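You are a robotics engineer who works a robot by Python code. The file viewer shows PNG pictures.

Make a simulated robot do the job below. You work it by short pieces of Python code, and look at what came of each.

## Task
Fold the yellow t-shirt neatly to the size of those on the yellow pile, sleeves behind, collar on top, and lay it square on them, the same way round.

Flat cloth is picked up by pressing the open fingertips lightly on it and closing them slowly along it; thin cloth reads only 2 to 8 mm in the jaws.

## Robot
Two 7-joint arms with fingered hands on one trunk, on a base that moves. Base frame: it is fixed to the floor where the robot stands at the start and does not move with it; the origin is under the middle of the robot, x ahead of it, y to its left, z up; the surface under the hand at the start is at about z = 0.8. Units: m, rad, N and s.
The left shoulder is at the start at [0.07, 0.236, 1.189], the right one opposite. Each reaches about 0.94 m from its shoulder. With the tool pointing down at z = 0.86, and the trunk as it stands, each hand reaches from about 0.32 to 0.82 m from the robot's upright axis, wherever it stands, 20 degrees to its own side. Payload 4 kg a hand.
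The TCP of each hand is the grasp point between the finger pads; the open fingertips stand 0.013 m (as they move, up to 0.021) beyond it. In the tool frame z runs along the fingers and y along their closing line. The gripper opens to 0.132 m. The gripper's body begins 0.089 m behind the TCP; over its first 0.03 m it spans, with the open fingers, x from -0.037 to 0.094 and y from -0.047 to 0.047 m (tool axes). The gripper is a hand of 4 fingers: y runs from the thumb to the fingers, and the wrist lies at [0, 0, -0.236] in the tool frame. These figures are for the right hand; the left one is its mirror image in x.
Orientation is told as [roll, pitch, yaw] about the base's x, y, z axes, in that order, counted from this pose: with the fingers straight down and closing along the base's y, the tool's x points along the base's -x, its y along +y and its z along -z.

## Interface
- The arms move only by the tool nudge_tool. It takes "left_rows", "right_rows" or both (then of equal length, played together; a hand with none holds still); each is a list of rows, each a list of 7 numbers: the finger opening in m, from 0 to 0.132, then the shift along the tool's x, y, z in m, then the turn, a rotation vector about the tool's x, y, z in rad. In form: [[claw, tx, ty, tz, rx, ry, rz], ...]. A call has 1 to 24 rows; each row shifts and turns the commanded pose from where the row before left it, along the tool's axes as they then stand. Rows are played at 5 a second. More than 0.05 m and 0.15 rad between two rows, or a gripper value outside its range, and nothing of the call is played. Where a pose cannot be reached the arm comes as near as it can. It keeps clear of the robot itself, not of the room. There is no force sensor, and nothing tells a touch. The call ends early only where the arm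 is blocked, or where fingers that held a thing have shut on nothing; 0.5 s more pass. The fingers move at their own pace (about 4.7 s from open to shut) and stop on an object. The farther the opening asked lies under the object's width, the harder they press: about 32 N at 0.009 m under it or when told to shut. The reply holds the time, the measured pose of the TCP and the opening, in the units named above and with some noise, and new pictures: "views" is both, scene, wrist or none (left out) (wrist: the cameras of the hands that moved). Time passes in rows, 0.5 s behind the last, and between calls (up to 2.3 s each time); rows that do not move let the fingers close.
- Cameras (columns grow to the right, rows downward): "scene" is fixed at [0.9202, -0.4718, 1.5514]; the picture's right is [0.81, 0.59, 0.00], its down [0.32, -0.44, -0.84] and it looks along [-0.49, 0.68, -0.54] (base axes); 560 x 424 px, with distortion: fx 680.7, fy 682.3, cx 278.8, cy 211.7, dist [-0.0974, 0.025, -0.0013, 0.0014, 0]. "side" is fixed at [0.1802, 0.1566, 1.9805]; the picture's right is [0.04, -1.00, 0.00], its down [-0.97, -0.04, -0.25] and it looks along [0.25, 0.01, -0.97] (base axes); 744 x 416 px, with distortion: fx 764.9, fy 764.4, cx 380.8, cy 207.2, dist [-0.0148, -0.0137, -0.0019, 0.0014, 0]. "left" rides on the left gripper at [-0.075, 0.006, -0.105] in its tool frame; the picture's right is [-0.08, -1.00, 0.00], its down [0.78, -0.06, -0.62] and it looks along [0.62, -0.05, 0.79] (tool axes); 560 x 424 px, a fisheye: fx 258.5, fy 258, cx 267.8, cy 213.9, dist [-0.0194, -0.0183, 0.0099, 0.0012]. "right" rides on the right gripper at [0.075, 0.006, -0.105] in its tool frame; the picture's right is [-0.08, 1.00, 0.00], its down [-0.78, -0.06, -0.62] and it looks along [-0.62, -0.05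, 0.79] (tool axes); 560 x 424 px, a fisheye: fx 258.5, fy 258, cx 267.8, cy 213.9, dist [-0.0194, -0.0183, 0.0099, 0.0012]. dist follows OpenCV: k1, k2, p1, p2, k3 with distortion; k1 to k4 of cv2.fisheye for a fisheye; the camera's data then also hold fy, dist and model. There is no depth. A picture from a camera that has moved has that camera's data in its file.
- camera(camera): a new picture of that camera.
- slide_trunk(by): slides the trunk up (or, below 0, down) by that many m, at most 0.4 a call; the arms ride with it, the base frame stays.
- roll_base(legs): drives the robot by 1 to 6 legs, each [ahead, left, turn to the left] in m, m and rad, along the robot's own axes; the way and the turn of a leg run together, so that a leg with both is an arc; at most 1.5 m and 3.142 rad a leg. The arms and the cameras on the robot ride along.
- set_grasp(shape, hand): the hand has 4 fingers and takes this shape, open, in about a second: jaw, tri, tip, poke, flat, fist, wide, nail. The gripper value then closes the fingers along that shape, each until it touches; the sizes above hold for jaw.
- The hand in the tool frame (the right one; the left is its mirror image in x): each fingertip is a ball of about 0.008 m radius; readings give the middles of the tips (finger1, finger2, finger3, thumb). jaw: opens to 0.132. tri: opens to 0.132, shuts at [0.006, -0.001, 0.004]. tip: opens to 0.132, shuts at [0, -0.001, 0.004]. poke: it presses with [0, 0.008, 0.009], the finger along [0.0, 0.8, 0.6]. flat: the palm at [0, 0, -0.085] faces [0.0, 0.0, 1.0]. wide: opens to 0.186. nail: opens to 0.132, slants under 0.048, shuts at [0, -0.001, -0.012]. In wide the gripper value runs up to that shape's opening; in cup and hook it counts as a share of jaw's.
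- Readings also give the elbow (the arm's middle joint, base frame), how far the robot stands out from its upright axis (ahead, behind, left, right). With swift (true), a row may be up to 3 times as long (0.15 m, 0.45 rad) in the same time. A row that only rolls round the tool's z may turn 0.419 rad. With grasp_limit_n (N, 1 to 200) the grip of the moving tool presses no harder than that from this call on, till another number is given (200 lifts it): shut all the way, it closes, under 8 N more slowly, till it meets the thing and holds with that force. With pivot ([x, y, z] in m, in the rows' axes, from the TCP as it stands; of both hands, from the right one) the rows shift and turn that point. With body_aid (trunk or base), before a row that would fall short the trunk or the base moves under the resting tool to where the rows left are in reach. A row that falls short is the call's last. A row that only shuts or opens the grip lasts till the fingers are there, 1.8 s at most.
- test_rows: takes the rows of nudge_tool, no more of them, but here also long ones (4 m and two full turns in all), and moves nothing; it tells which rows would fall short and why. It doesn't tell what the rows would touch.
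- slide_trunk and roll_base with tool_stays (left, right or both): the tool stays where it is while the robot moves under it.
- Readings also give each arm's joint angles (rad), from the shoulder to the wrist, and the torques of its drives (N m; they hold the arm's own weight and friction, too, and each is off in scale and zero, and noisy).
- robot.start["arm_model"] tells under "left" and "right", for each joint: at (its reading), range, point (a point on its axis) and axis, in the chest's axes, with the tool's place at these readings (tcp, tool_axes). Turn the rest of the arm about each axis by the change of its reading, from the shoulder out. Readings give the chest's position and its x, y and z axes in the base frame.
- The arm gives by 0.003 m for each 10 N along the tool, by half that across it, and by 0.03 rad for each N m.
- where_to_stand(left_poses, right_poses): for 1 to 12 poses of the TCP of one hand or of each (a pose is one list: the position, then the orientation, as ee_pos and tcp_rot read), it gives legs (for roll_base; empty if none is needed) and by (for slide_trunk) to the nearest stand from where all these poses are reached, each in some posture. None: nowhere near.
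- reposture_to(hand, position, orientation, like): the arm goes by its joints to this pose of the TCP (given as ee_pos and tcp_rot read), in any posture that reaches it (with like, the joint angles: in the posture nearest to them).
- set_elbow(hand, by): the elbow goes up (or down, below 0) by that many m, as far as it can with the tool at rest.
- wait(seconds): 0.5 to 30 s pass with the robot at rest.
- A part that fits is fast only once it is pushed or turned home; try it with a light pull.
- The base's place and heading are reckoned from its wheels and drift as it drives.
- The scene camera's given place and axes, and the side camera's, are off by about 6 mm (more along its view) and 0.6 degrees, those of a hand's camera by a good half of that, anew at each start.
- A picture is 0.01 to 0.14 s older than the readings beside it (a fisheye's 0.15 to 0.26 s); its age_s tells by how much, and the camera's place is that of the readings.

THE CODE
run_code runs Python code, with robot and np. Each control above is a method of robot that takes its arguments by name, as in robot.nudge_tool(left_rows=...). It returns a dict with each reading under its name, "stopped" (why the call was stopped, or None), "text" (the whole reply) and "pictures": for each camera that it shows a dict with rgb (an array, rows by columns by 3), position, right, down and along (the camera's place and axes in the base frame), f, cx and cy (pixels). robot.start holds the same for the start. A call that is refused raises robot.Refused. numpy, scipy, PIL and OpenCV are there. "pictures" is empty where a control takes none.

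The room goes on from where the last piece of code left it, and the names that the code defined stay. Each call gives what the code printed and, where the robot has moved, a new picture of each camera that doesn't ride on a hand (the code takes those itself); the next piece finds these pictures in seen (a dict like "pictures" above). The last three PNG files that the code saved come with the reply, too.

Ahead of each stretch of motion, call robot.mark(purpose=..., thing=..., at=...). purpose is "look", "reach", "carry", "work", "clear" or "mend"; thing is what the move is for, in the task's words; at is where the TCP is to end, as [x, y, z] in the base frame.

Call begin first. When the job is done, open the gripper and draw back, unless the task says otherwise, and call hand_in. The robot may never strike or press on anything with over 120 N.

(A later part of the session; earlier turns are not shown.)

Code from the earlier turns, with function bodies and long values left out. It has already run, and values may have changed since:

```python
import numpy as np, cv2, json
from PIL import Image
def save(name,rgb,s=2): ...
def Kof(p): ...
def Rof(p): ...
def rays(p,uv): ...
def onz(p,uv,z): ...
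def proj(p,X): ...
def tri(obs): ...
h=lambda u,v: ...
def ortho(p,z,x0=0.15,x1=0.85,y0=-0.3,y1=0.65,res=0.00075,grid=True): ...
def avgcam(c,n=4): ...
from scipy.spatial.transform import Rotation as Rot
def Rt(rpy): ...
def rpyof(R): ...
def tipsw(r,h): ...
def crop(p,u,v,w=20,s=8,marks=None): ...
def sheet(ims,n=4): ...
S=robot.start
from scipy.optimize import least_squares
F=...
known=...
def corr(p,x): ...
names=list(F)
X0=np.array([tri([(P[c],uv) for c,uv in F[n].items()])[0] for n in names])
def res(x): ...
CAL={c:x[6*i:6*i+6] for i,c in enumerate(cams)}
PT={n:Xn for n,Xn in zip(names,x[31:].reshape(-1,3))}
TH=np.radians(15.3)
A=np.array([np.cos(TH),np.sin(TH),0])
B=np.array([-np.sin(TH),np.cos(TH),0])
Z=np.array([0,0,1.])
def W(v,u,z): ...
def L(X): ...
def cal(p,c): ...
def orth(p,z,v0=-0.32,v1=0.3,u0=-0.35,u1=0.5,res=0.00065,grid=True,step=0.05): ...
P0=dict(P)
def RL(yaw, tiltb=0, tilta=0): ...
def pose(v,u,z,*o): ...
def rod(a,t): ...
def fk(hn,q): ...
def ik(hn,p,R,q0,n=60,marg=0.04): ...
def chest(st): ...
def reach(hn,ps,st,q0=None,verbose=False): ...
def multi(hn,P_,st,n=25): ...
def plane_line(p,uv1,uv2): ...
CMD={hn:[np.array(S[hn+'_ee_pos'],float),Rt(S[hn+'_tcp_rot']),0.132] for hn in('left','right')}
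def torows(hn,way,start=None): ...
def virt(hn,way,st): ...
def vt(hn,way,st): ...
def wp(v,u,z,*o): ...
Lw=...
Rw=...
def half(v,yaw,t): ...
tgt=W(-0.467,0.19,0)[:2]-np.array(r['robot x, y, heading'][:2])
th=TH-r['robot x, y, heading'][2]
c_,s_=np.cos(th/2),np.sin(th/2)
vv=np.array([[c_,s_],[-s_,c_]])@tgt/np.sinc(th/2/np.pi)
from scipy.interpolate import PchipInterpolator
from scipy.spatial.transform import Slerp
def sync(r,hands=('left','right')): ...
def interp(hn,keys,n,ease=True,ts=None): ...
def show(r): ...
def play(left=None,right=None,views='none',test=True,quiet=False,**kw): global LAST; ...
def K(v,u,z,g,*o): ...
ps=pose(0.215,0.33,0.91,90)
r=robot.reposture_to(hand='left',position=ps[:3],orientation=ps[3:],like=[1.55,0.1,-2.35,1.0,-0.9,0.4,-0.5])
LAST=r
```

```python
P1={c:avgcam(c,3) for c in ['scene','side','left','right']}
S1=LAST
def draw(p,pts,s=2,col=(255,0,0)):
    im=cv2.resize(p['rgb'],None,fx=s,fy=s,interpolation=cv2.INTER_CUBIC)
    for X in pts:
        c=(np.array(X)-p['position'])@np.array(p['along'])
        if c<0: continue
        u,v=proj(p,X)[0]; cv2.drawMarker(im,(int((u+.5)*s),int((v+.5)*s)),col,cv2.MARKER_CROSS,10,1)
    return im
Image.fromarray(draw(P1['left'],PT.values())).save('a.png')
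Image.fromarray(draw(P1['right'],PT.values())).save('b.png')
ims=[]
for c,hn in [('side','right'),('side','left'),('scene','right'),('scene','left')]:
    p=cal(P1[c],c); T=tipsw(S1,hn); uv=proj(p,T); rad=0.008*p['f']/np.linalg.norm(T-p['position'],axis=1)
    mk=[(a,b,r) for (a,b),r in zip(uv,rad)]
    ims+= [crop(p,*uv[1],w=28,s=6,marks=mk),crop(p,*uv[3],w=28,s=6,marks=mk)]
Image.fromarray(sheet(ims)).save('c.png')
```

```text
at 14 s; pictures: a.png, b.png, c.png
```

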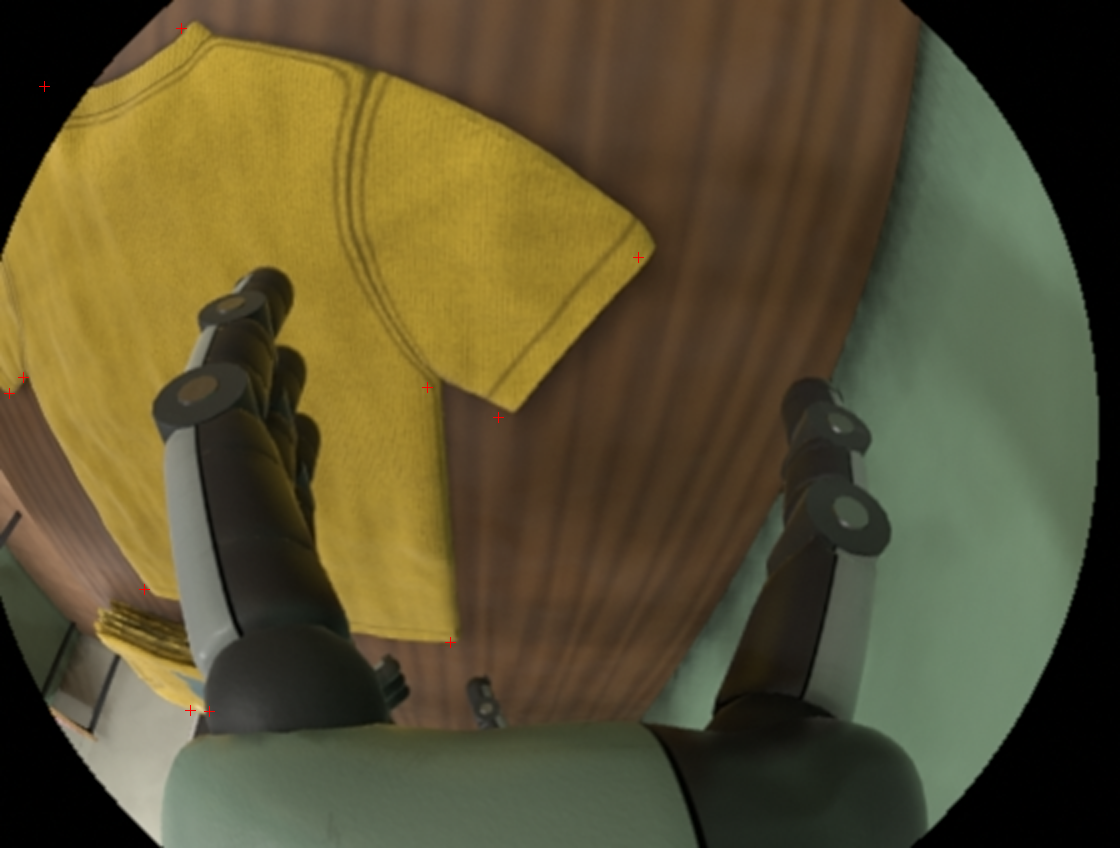

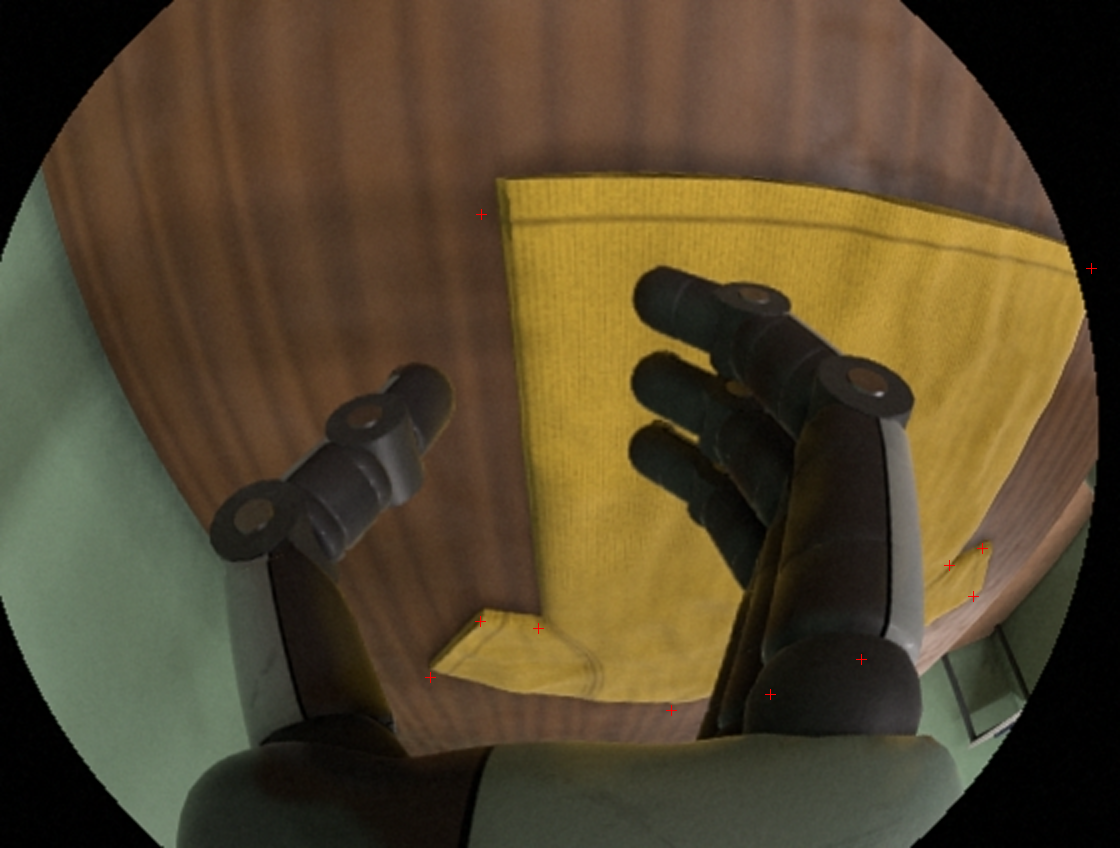

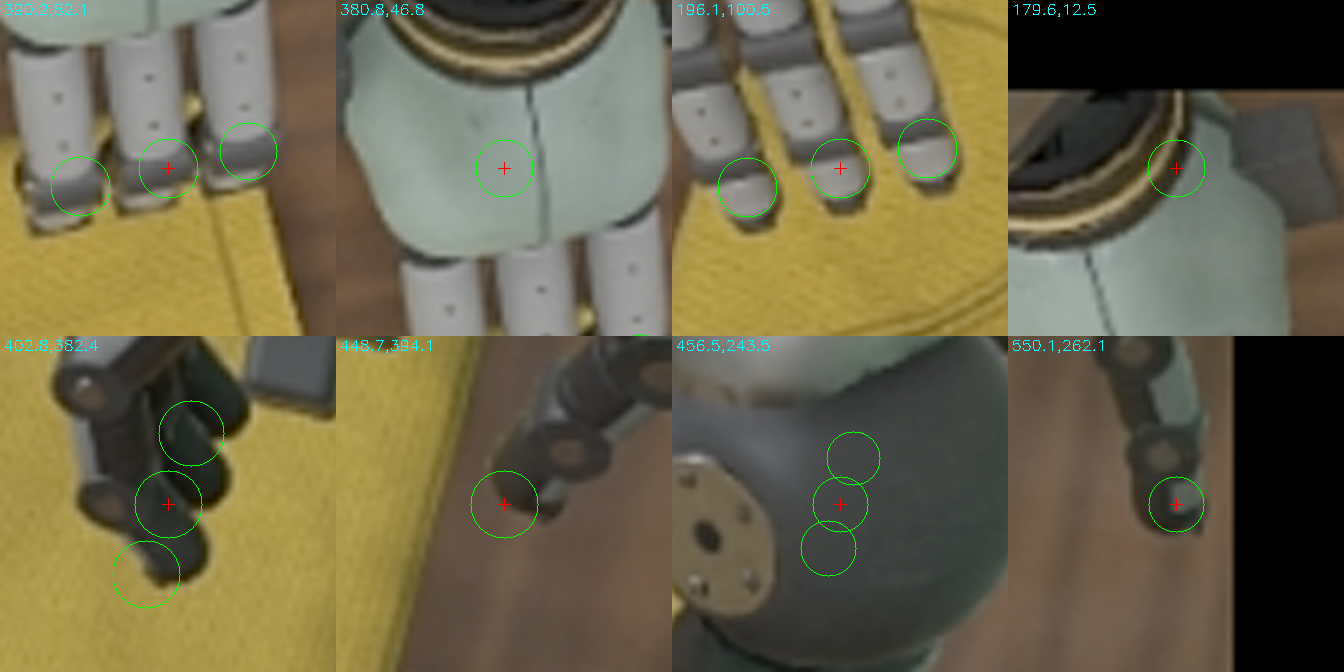

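```python
F1={'left':{'colF':h(196,22),'slFt':h(655,246),'slFl':h(514,412),'pitF':h(441,379),'hemF':h(457,641)},
    'right':{'hemF':h(497,178),'slFl':h(484,609),'slFt':h(431,669),'pitF':h(542,615),'slNl':h(991,542)}}
T1={hn:tipsw(S1,hn) for hn in('left','right')}
def pp(c,X): return proj(cal(P1[c],c),X)[0]
known1=[('scene','right',T1['right'][0],pp('scene',T1['right'][0])+[5.3,-3.7],1),('scene','right',T1['right'][3],pp('scene',T1['right'][3])+[3,-3.2],1),('scene','left',T1['left'][3],pp('scene',T1['left'][3])+[-1.5,0.2],1),
('side','right',T1['right'][1],pp('side',T1['right'][1])+[-2.8,0],np.array([1,3])),('side','left',T1['left'][1],pp('side',T1['left'][1])+[0,1],1)]
def handcam(p,Rtool,m,off,rot=np.zeros(3)):
    return corr(p,np.r_[Rtool@m[:3]+off,Rtool@m[3:]+rot])
def res2(x):
    Cf={'side':x[0:6],'scene':x[6:12]}; mt={'left':x[12:18],'right':x[18:24]}
    off0={'left':x[24:27],'right':x[27:30]}; off1={'left':x[30:33],'right':x[33:36]}; rot1={'left':x[36:39],'right':x[39:42]}; zs=x[42]; X=dict(zip(names,x[43:].reshape(-1,3))); r=[]
    C={c:corr(P0[c],Cf[c]) for c in Cf}; C1={}
    for hn in mt:
        C[hn]=handcam(P0[hn],Rt(S[hn+'_tcp_rot']),mt[hn],off0[hn]); C1[hn]=handcam(P1[hn],Rt(S1[hn+'_tcp_rot']),mt[hn],off1[hn],rot1[hn])
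    for n in names:
        for c,uv in F[n].items(): r+=list((proj(C[c],X[n])[0]-uv)/0.6)
        if n not in('eye','bub'): r.append((X[n][2]-zs)/0.0015)
    for hn in F1:
        for n,uv in F1[hn].items(): r+=list((proj(C1[hn],X[n])[0]-uv)/0.8)
    for c,hn,T,uv in known: r+=list((proj(C[c],T+off0[hn])[0]-uv)/1.0)
    for c,hn,T,uv,sg in known1: r+=list((proj(C[c],T+off1[hn])[0]-uv)/sg)
    for c in Cf: r+=list(Cf[c][:3]/0.005)+list(Cf[c][3:]/0.007)
    for hn in mt: r+=list(mt[hn][:3]/0.0025)+list(mt[hn][3:]/0.005)+list(off0[hn]/0.0025)+list(off1[hn]/[0.006,0.006,0.0025])+list(rot1[hn]/[0.005,0.005,0.01])
    return np.array(r)
sol=least_squares(res2,np.r_[np.zeros(42),0.8,X0.ravel()],x_scale=0.01); x2=sol.x; cov=np.linalg.inv(sol.jac.T@sol.jac)
print('cost',sol.cost,len(sol.fun)-len(x2)); print(x2[:24].reshape(4,6)); print(x2[24:42].reshape(-1,3)); print('zs',x2[42])
PT2=dict(zip(names,x2[43:].reshape(-1,3)))
for n in names: print(n,L(PT2[n]))
MT={'left':x2[12:18],'right':x2[18:24]}
OFF={'left':x2[30:33],'right':x2[33:36]}
for hn,i in(('left',32),('right',35)):
    print(hn,'off local',OFF[hn]@A,OFF[hn]@B,OFF[hn][2],'cloth z as told',x2[42]-x2[i],np.sqrt(cov[42,42]+cov[i,i]-2*cov[42,i]))
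CAL['side']=x2[0:6]; CAL['scene']=x2[6:12]
```

```text
cost 30.830424452514396 73
[[ 0.0015 -0.0009  0.0024 -0.0063 -0.0018  0.0002]
 [ 0.0009  0.0029  0.003   0.0028 -0.0027  0.0057]
 [ 0.0023  0.0013  0.0005 -0.0045  0.0011  0.0109]
 [-0.0039 -0.0002  0.0001  0.0011  0.0005 -0.0035]]
[[-0.0015 -0.0037 -0.0026]
 [ 0.0008  0.0022  0.0005]
 [-0.0019 -0.0013  0.0005]
 [ 0.0028  0.0075  0.0003]
 [-0.      0.004   0.0044]
 [ 0.0036 -0.0043  0.0013]]
zs 0.8028798526833988
hemN [-0.1662 -0.0005  0.8034]
hemF [ 0.1658 -0.001   0.8031]
slFt [0.2607 0.3383 0.8041]
slFl [0.2041 0.2463 0.8036]
pitF [0.1679 0.2614 0.801 ]
slNt [-0.2617  0.3373  0.8026]
slNl [-0.2033  0.2463  0.8039]
pitN [-0.169   0.2601  0.802 ]
shN [-0.1444  0.4084  0.8035]
colF [0.0529 0.4511 0.8025]
colN [-0.0535  0.4515  0.802 ]
eye [-0.1512 -0.1883  0.8622]
bub [-0.1941 -0.2102  0.864 ]
left off local -0.0022190350744319314 -0.0007863069544492593 0.0004558809776197054 cloth z as told 0.8024239717057791 0.0016425617388299665
right off local 0.004707368278609555 0.006495378158174441 0.0003128419605499926 cloth z as told 0.8025670107228488 0.001788561558157409
at 14 s; pictures: none, as the robot has not moved
```

```python
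def KH(hn,v,u,z,g,*o): return (W(v,u,z)-OFF[hn]*[1,1,0],RL(*o),g)
OFF['left']=-0.002*A-0.001*B; OFF['right']=0.003*A+0.0045*B
robot.mark(purpose='reach',thing='yellow t-shirt, far sleeve and hem corner',at=[float(a) for a in W(0.22,0.335,0.815)])
lw=interp('left',[KH('left',0.22,0.335,0.835,0.044,90),KH('left',0.22,0.335,0.815,0.044,90)],20,ts=[0,0.82,1])
rw=interp('right',[KH('right',0.14,0.036,0.835,0.036,90),KH('right',0.14,0.036,0.815,0.036,90)],20,ts=[0,0.82,1])
r=play(lw,rw,views='wrist')
def two(r,name='a.png',s=1.5):
    Image.fromarray(np.hstack([cv2.resize(r['pictures'][c]['rgb'],None,fx=s,fy=s,interpolation=cv2.INTER_CUBIC) for c in('left','right') if c in r['pictures']])).save(name)
two(r)
```

```text
left L [0.223  0.3351 0.8159] err [ 0.0012 -0.0006  0.0009] rot err [ 0.     0.    -0.002] gap 0.0441
   tips [ 0.0295  0.0053  0.0304  0.0049  0.0304  0.0054 -0.0309  0.0025] 
   q [1.477, 0.023, -2.306, 0.597, -1.014, 0.522, -0.794] tau [23.56, -0.94, 4.04, -3.68, -0.05, -0.13, -0.02]
right L [0.1353 0.0293 0.8151] err [-0.0011 -0.0026  0.0001] rot err [0.003 0.001 0.   ] gap 0.037
   tips [ 0.0265  0.0054  0.0259  0.0049  0.0258  0.005  -0.0281  0.0041] 
   q [1.597, 0.283, -2.206, 1.25, -0.969, 0.208, -0.559] tau [23.22, -0.65, 5.06, -3.66, 0.09, 0.4, 0.04]
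t 18.8 stopped None chest [0.0735, 0.1479, 1.2884]
at 19 s; pictures: scene, side, a.png
```

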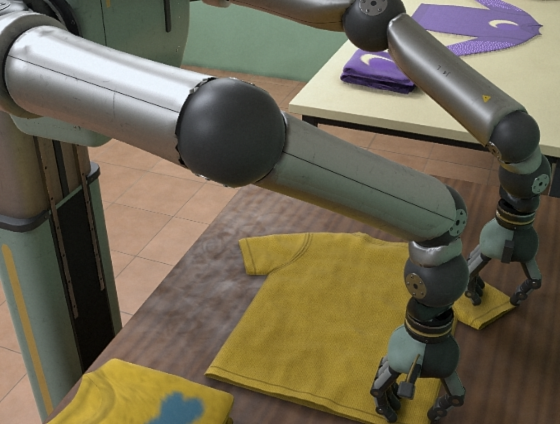

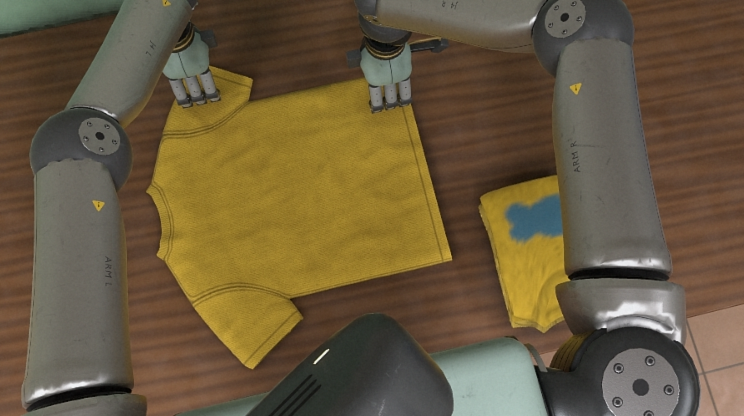

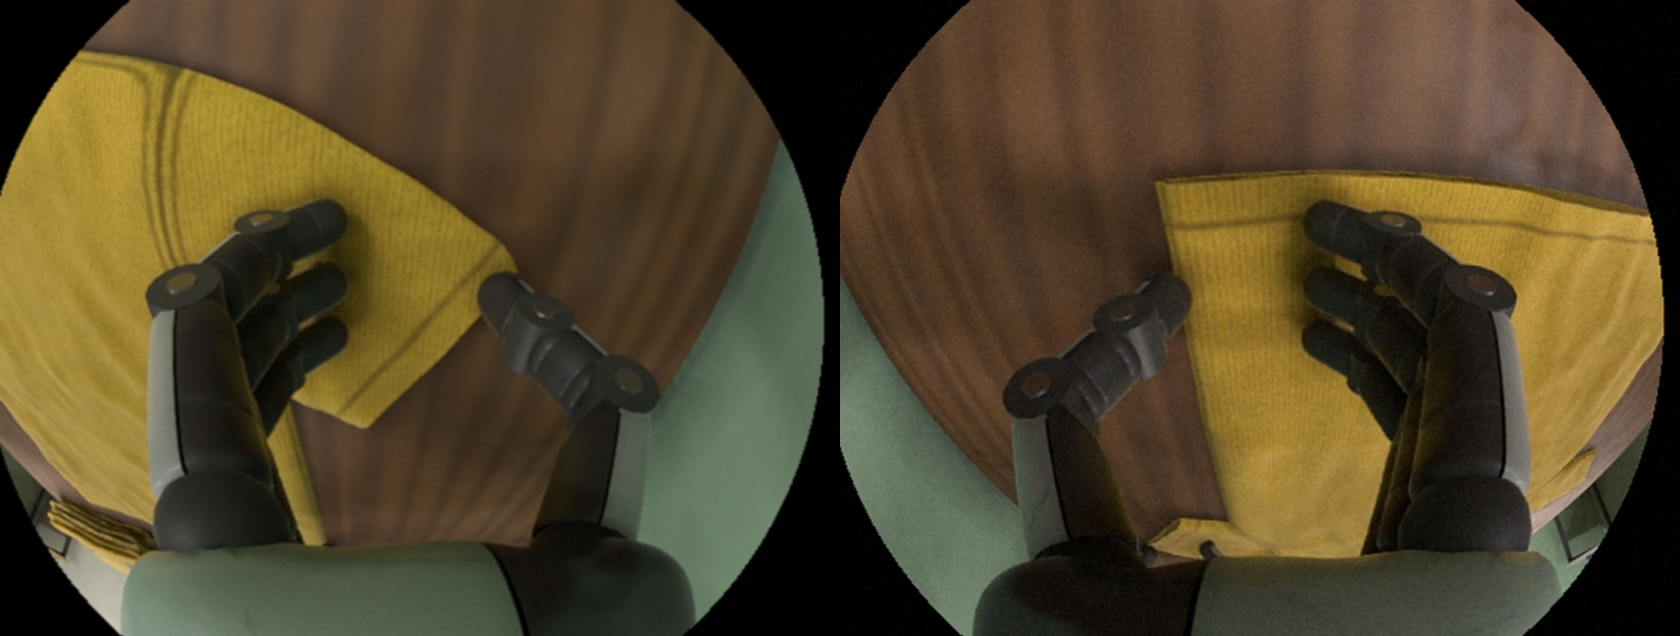

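```python
robot.mark(purpose='work',thing='yellow t-shirt, pinch the far edge',at=[float(a) for a in W(0.2,0.335,0.815)])
def pinch(hn,dirn,n,dz=0.0,gend=0.0,cloth=0.005,hold=2,lead=1):
    # close; the TCP shifts along dirn by half of the closing, so that one side stays put
    p,R,g=CMD[hn]; out=[(p+dz*Z,R,g)]*lead
    for i in range(1,n+1):
        gi=g+(cloth+0.006-g)*i/n
        out.append((p+dz*Z+dirn*(g-gi)/2,R,gi))
    out+= [(p+dz*Z+dirn*(g-cloth)/2,R,gend)]*hold
    return out
r=play(pinch('left',-A,7,dz=-0.0005),pinch('right',-A,7,dz=-0.002),views='wrist')
two(r)
```

```text
left L [0.2026 0.3356 0.8156] err [ 0.0002 -0.0004  0.0011] rot err [0. 0. 0.] gap 0.0027
   tips [-0.0044 -0.0024  0.0156  0.0063 -0.0015  0.      0.0024 -0.0044] 
   q [1.515, 0.12, -2.22, 0.808, -1.025, 0.387, -0.74] tau [23.7, -0.81, 5.46, -2.56, -0.22, -0.02, -0.05]
right L [0.1202 0.0294 0.8141] err [-0.0007 -0.0023  0.0011] rot err [ 0.003 -0.001 -0.002] gap 0.0017
   tips [-0.0052 -0.0028  0.0123  0.0055 -0.0038 -0.0014  0.0031 -0.0031] 
   q [1.6, 0.316, -2.196, 1.328, -0.969, 0.164, -0.527] tau [21.82, -0.93, 4.09, -2.69, -0.24, 0.41, 0.0]
t 21.2 stopped None chest [0.0735, 0.1481, 1.2884]
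at 21 s; pictures: scene, side, a.png
```

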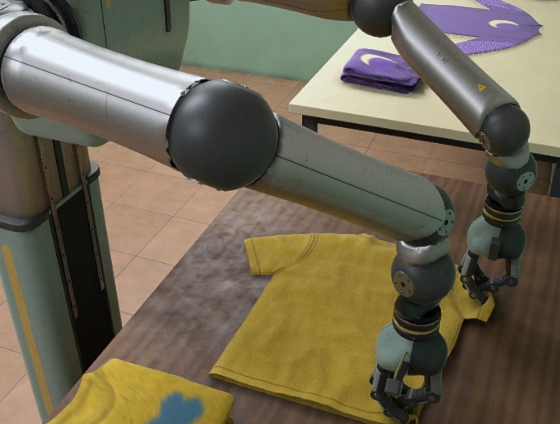

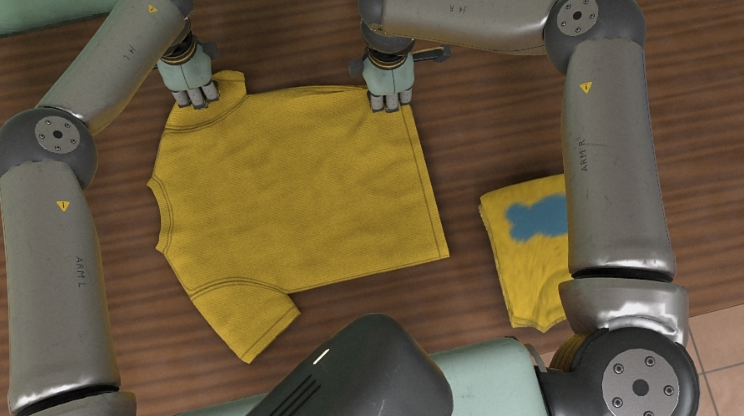

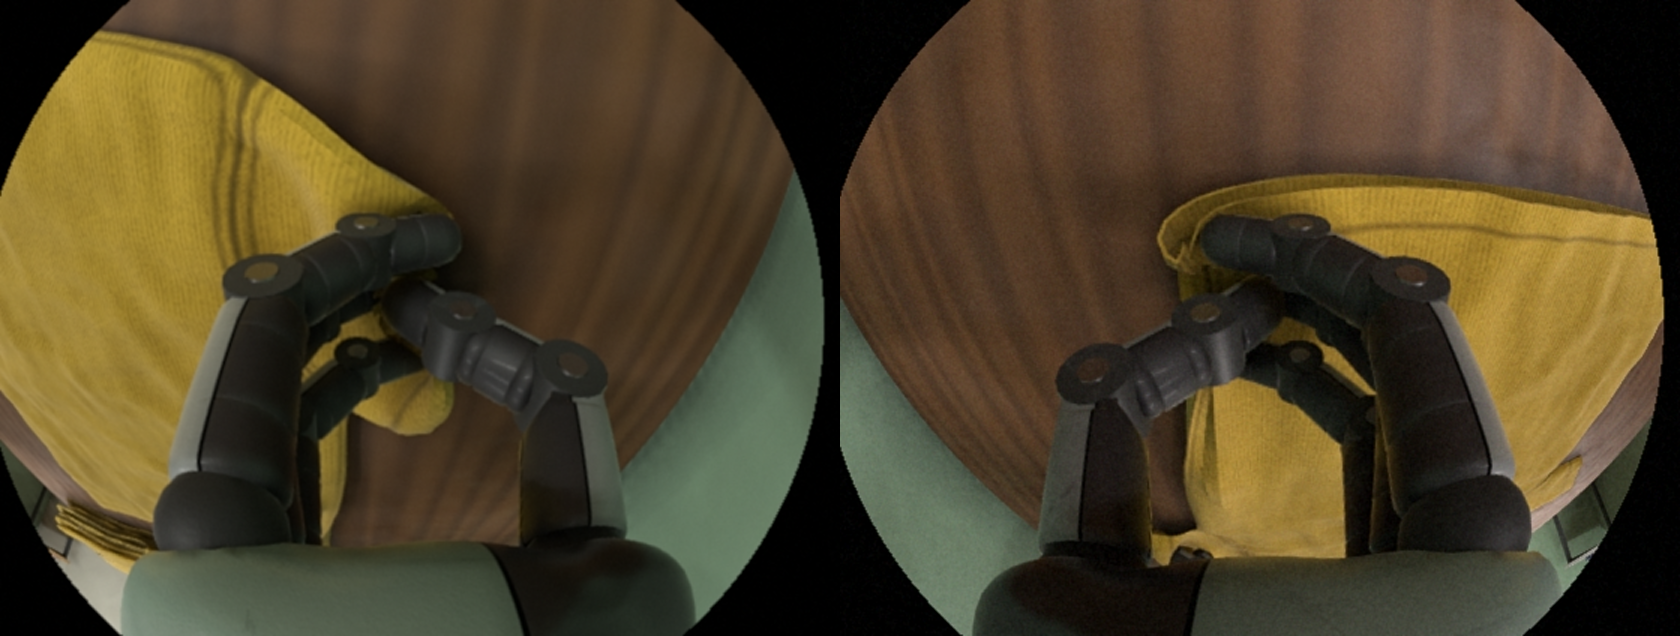

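```python
def look(cs=('scene','side','left','right'),n=2):
    global PC
    PC={c:cal(avgcam(c,n),c) for c in cs}; return PC
look()
Image.fromarray(orth(PC['side'],0.805,v0=-0.3,v1=0.28,u0=-0.05,u1=0.5,res=0.0006)).save('a.png')
Image.fromarray(np.hstack([crop(PC['left'],265,200,w=100,s=4),crop(PC['right'],265,200,w=100,s=4)])).save('b.png')
Image.fromarray(np.hstack([crop(PC['scene'],480,295,w=50,s=7),crop(PC['scene'],400,380,w=50,s=7)])).save('c.png')
```

```text
at 21 s; pictures: a.png, b.png, c.png
```

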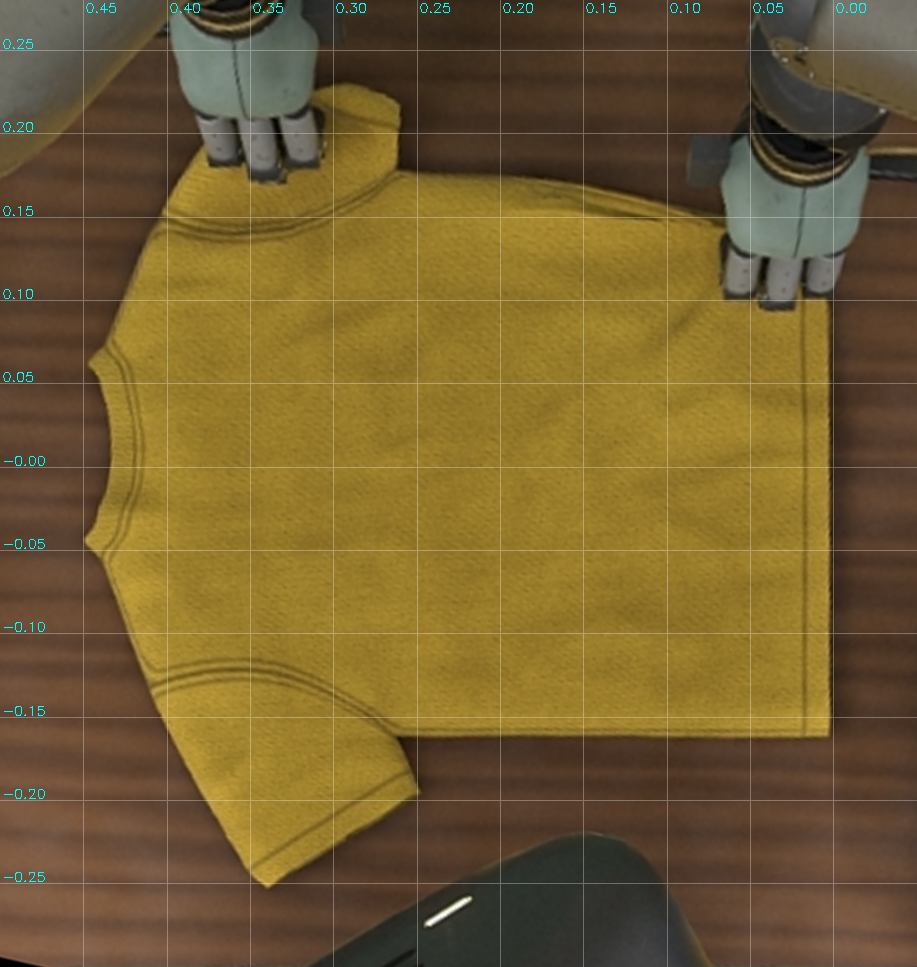

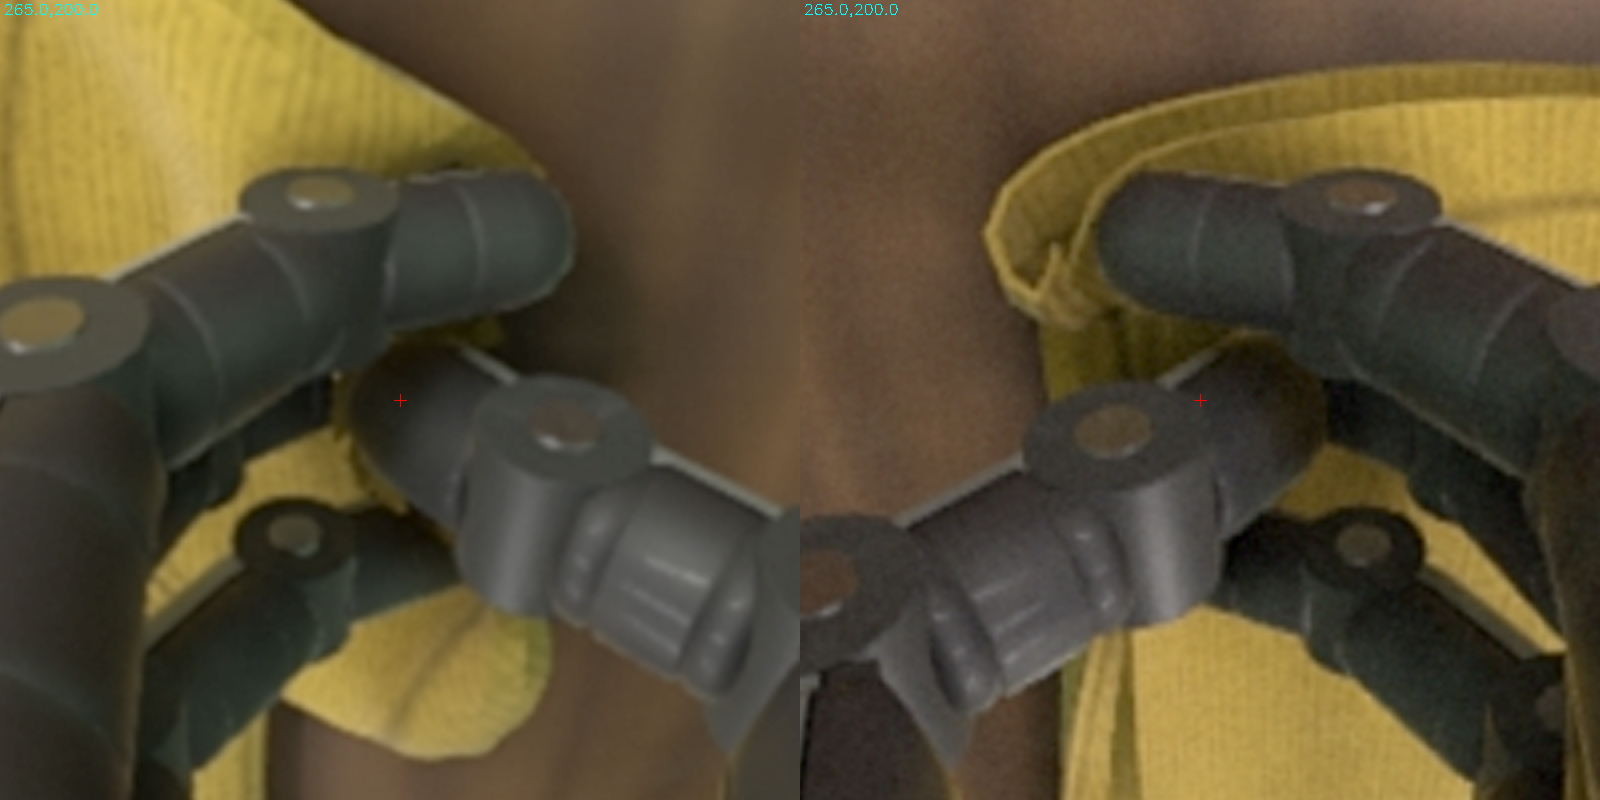

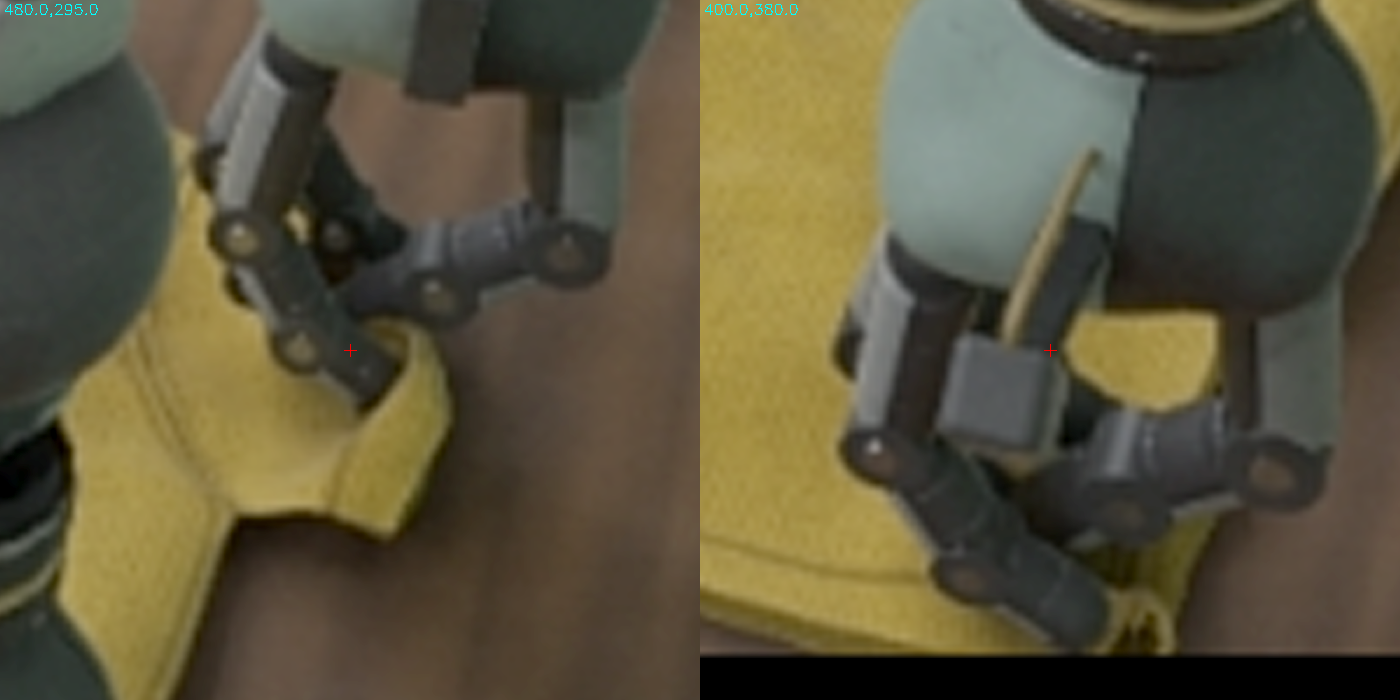

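```python
robot.mark(purpose='work',thing='yellow t-shirt, fold the far side in',at=[float(a) for a in W(-0.03,0.335,0.83)])
lw=interp('left',[KH('left',0.19,0.335,0.86,0,90,4),KH('left',0.13,0.335,0.905,0,90,14),KH('left',0.05,0.335,0.90,0,90,24)],12)
rw=interp('right',[KH('right',0.12,0.036,0.835,0,90,4),KH('right',0.10,0.036,0.853,0,90,14),KH('right',0.075,0.036,0.853,0,90,24)],12)
r=play(lw,rw,views='wrist'); two(r)
```

```text
left L [0.1188 0.3365 0.9064] err [0.0643 0.0181 0.0064] rot err [-0.039  0.142  0.   ] gap 0.0
   tips [-0.0095 -0.0021  0.0157  0.0079 -0.0106 -0.0017  0.005  -0.0036] 
   q [1.744, 0.522, -2.066, 1.758, -1.049, -0.187, -0.349] tau [19.95, -1.23, 9.82, -0.77, 0.23, -0.28, -0.06]
right L [0.0926 0.0297 0.8534] err [0.0203 0.0037 0.0004] rot err [-0.04   0.154  0.002] gap 0.0
   tips [ 0.0028  0.004   0.0095  0.0076  0.0022  0.0039 -0.0032  0.0023] 
   q [1.693, 0.485, -2.176, 1.766, -0.923, -0.243, -0.346] tau [21.06, -0.37, 5.9, -2.28, 0.31, 0.09, 0.01]
t 23.2 stopped stopped in row 8 (right hand): the held thing left the tool; the commanded pose is now the measured one chest [0.0724, 0.1484, 1.288]
at 24 s; pictures: scene, side, a.png
```

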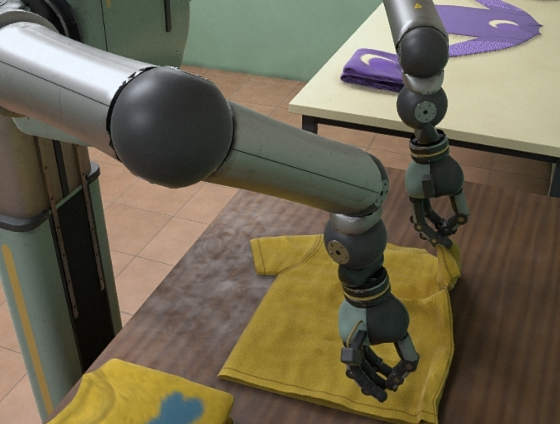

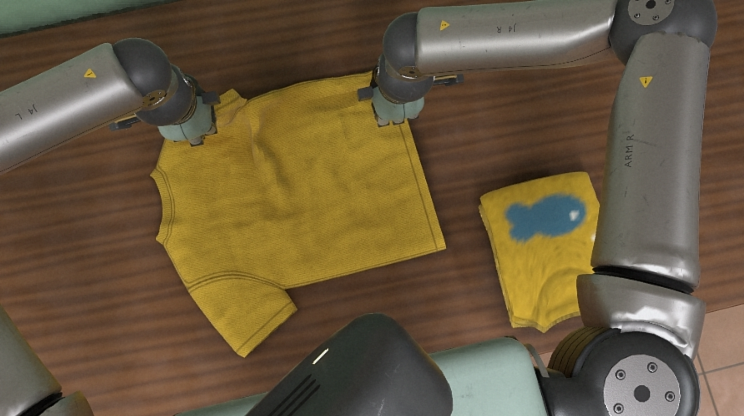

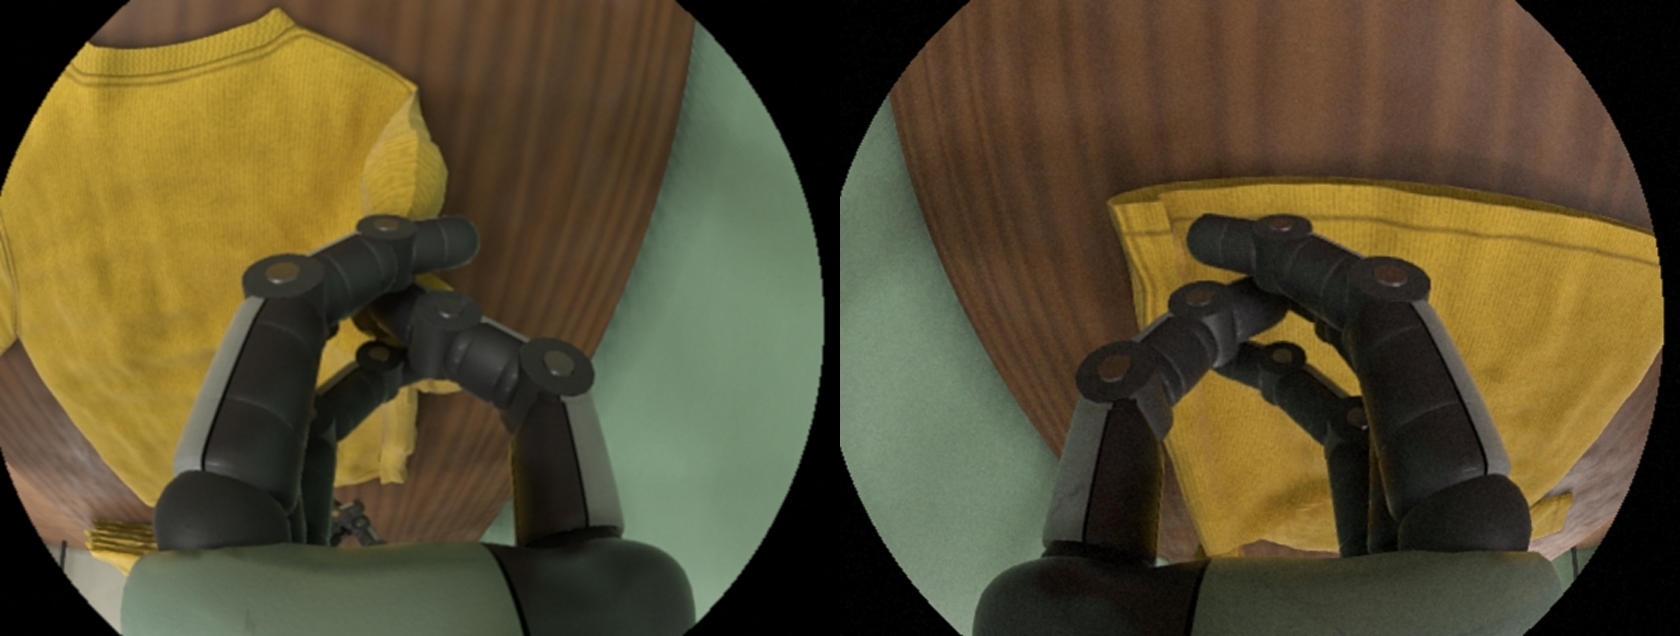

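```python
sync(r)
look()
Image.fromarray(orth(PC['side'],0.805,v0=-0.3,v1=0.28,u0=-0.05,u1=0.5,res=0.0006)).save('a.png')
Image.fromarray(np.hstack([crop(PC['left'],265,200,w=130,s=3),crop(PC['right'],265,220,w=130,s=3)])).save('b.png')
Image.fromarray(np.hstack([crop(PC['scene'],440,260,w=50,s=7),crop(PC['scene'],410,375,w=50,s=7)])).save('c.png')
```

```text
at 26 s; pictures: a.png, b.png, c.png
```

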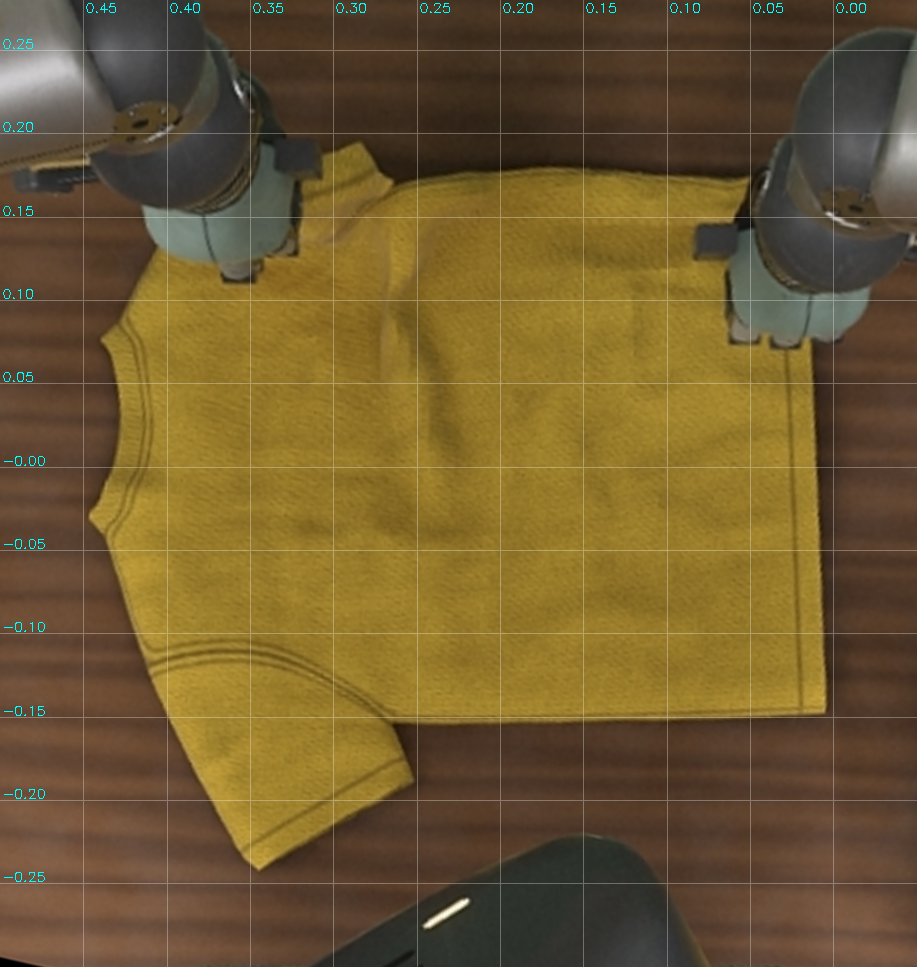

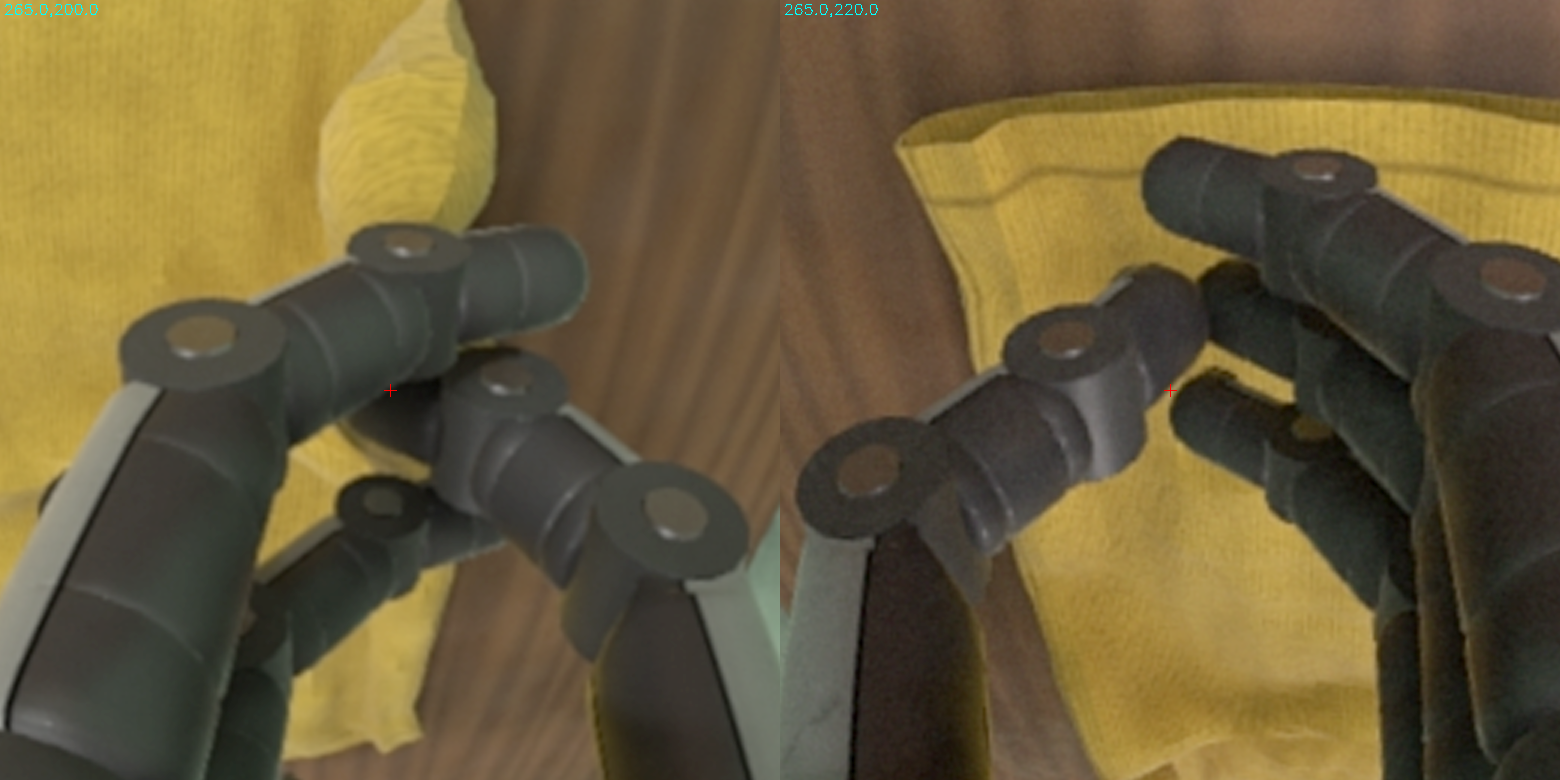

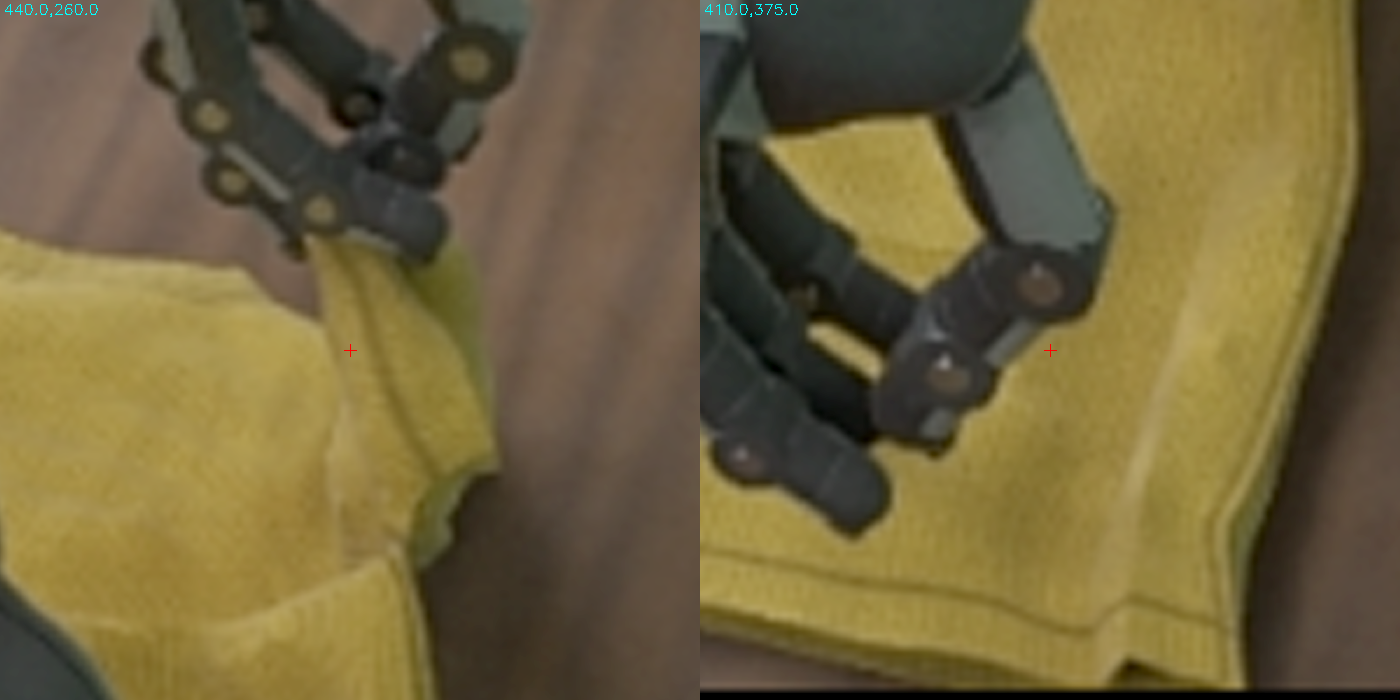

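```python
def hc(hn,p=None,r=None,off=None):
    p=p or PC[hn]; r=r or LAST
    return handcam(p,Rt(r[hn+'_tcp_rot']),MT[hn],OFF[hn] if off is None else off)
Image.fromarray(np.hstack([orth(hc('right'),0.806,v0=-0.05,v1=0.25,u0=-0.05,u1=0.3,res=0.0005,step=0.02),orth(PC['scene'],0.806,v0=-0.05,v1=0.25,u0=-0.05,u1=0.3,res=0.0005,step=0.02)])).save('a.png')
```

```text
at 26 s; pictures: a.png
```

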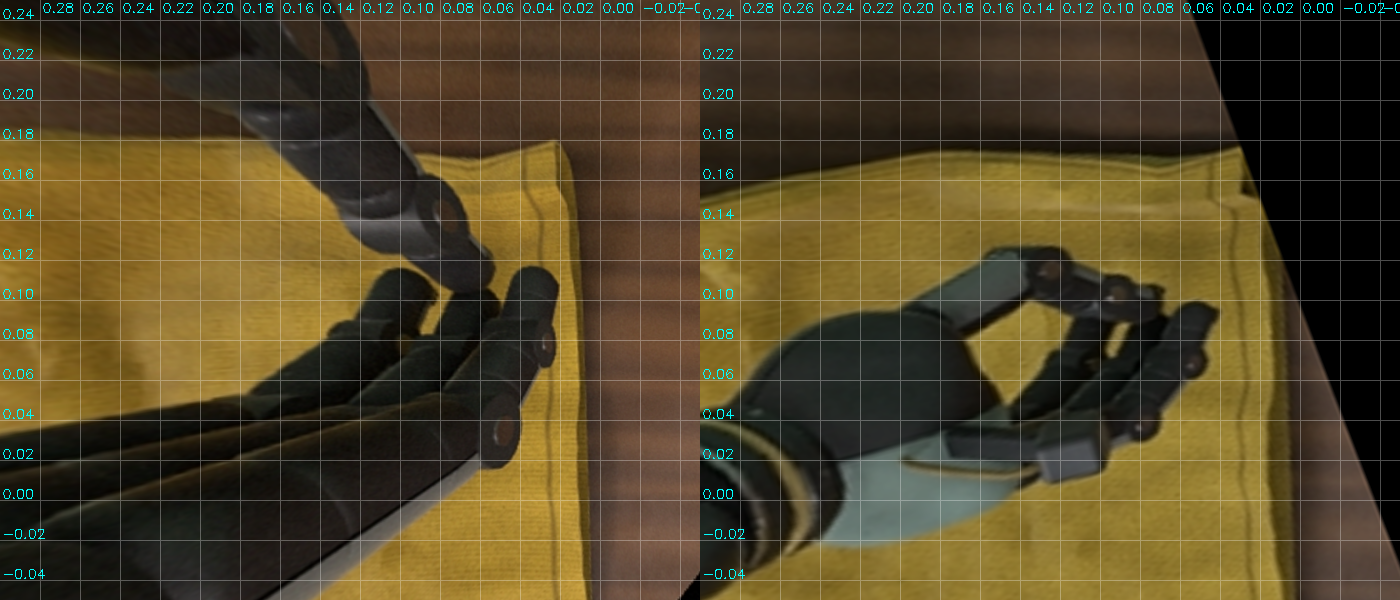

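```python
robot.mark(purpose='mend',thing='yellow t-shirt, regrip the far hem corner',at=[float(a) for a in W(0.135,0.05,0.815)])
rw=interp('right',[KH('right',0.15,0.05,0.838,0.044,90),KH('right',0.153,0.05,0.8138,0.046,90)],12,ts=[0,0.7,1])
p,R,g=rw[-1]
rw+=[(p-A*(g-gi)/2,R,gi) for gi in np.linspace(g,0.016,7)[1:]]
r=play(right=rw,views='wrist',grasp_limit_n=10)
Image.fromarray(np.hstack([crop(r['pictures']['right'],265,200,w=100,s=4),crop(robot.camera(camera='scene')['pictures']['scene'],420,380,w=50,s=8)])).save('a.png')
```

```text
left L [0.1194 0.3368 0.906 ] err [ 0.0005  0.0004 -0.0004] rot err [-0.001  0.005  0.   ] gap 0.0
   tips [-0.0152 -0.0034  0.0178  0.0108 -0.0141 -0.0033  0.0059  0.0003] 
   q [1.744, 0.52, -2.066, 1.754, -1.049, -0.18, -0.351] tau [20.1, -1.08, 9.74, -0.68, 0.18, -0.3, -0.05]
right L [0.1359 0.0457 0.8146] err [0.0009 0.0004 0.0008] rot err [ 0.004 -0.002  0.   ] gap 0.0187
   tips [ 0.0161  0.0049  0.0169  0.0051  0.0163  0.0054 -0.0166  0.0025] 
   q [1.574, 0.258, -2.166, 1.225, -0.998, 0.19, -0.56] tau [23.12, -0.49, 3.77, -3.34, 0.06, 0.15, -0.01]
t 30.5 stopped None chest [0.073, 0.1487, 1.2883]
at 31 s; pictures: scene, side, a.png
```

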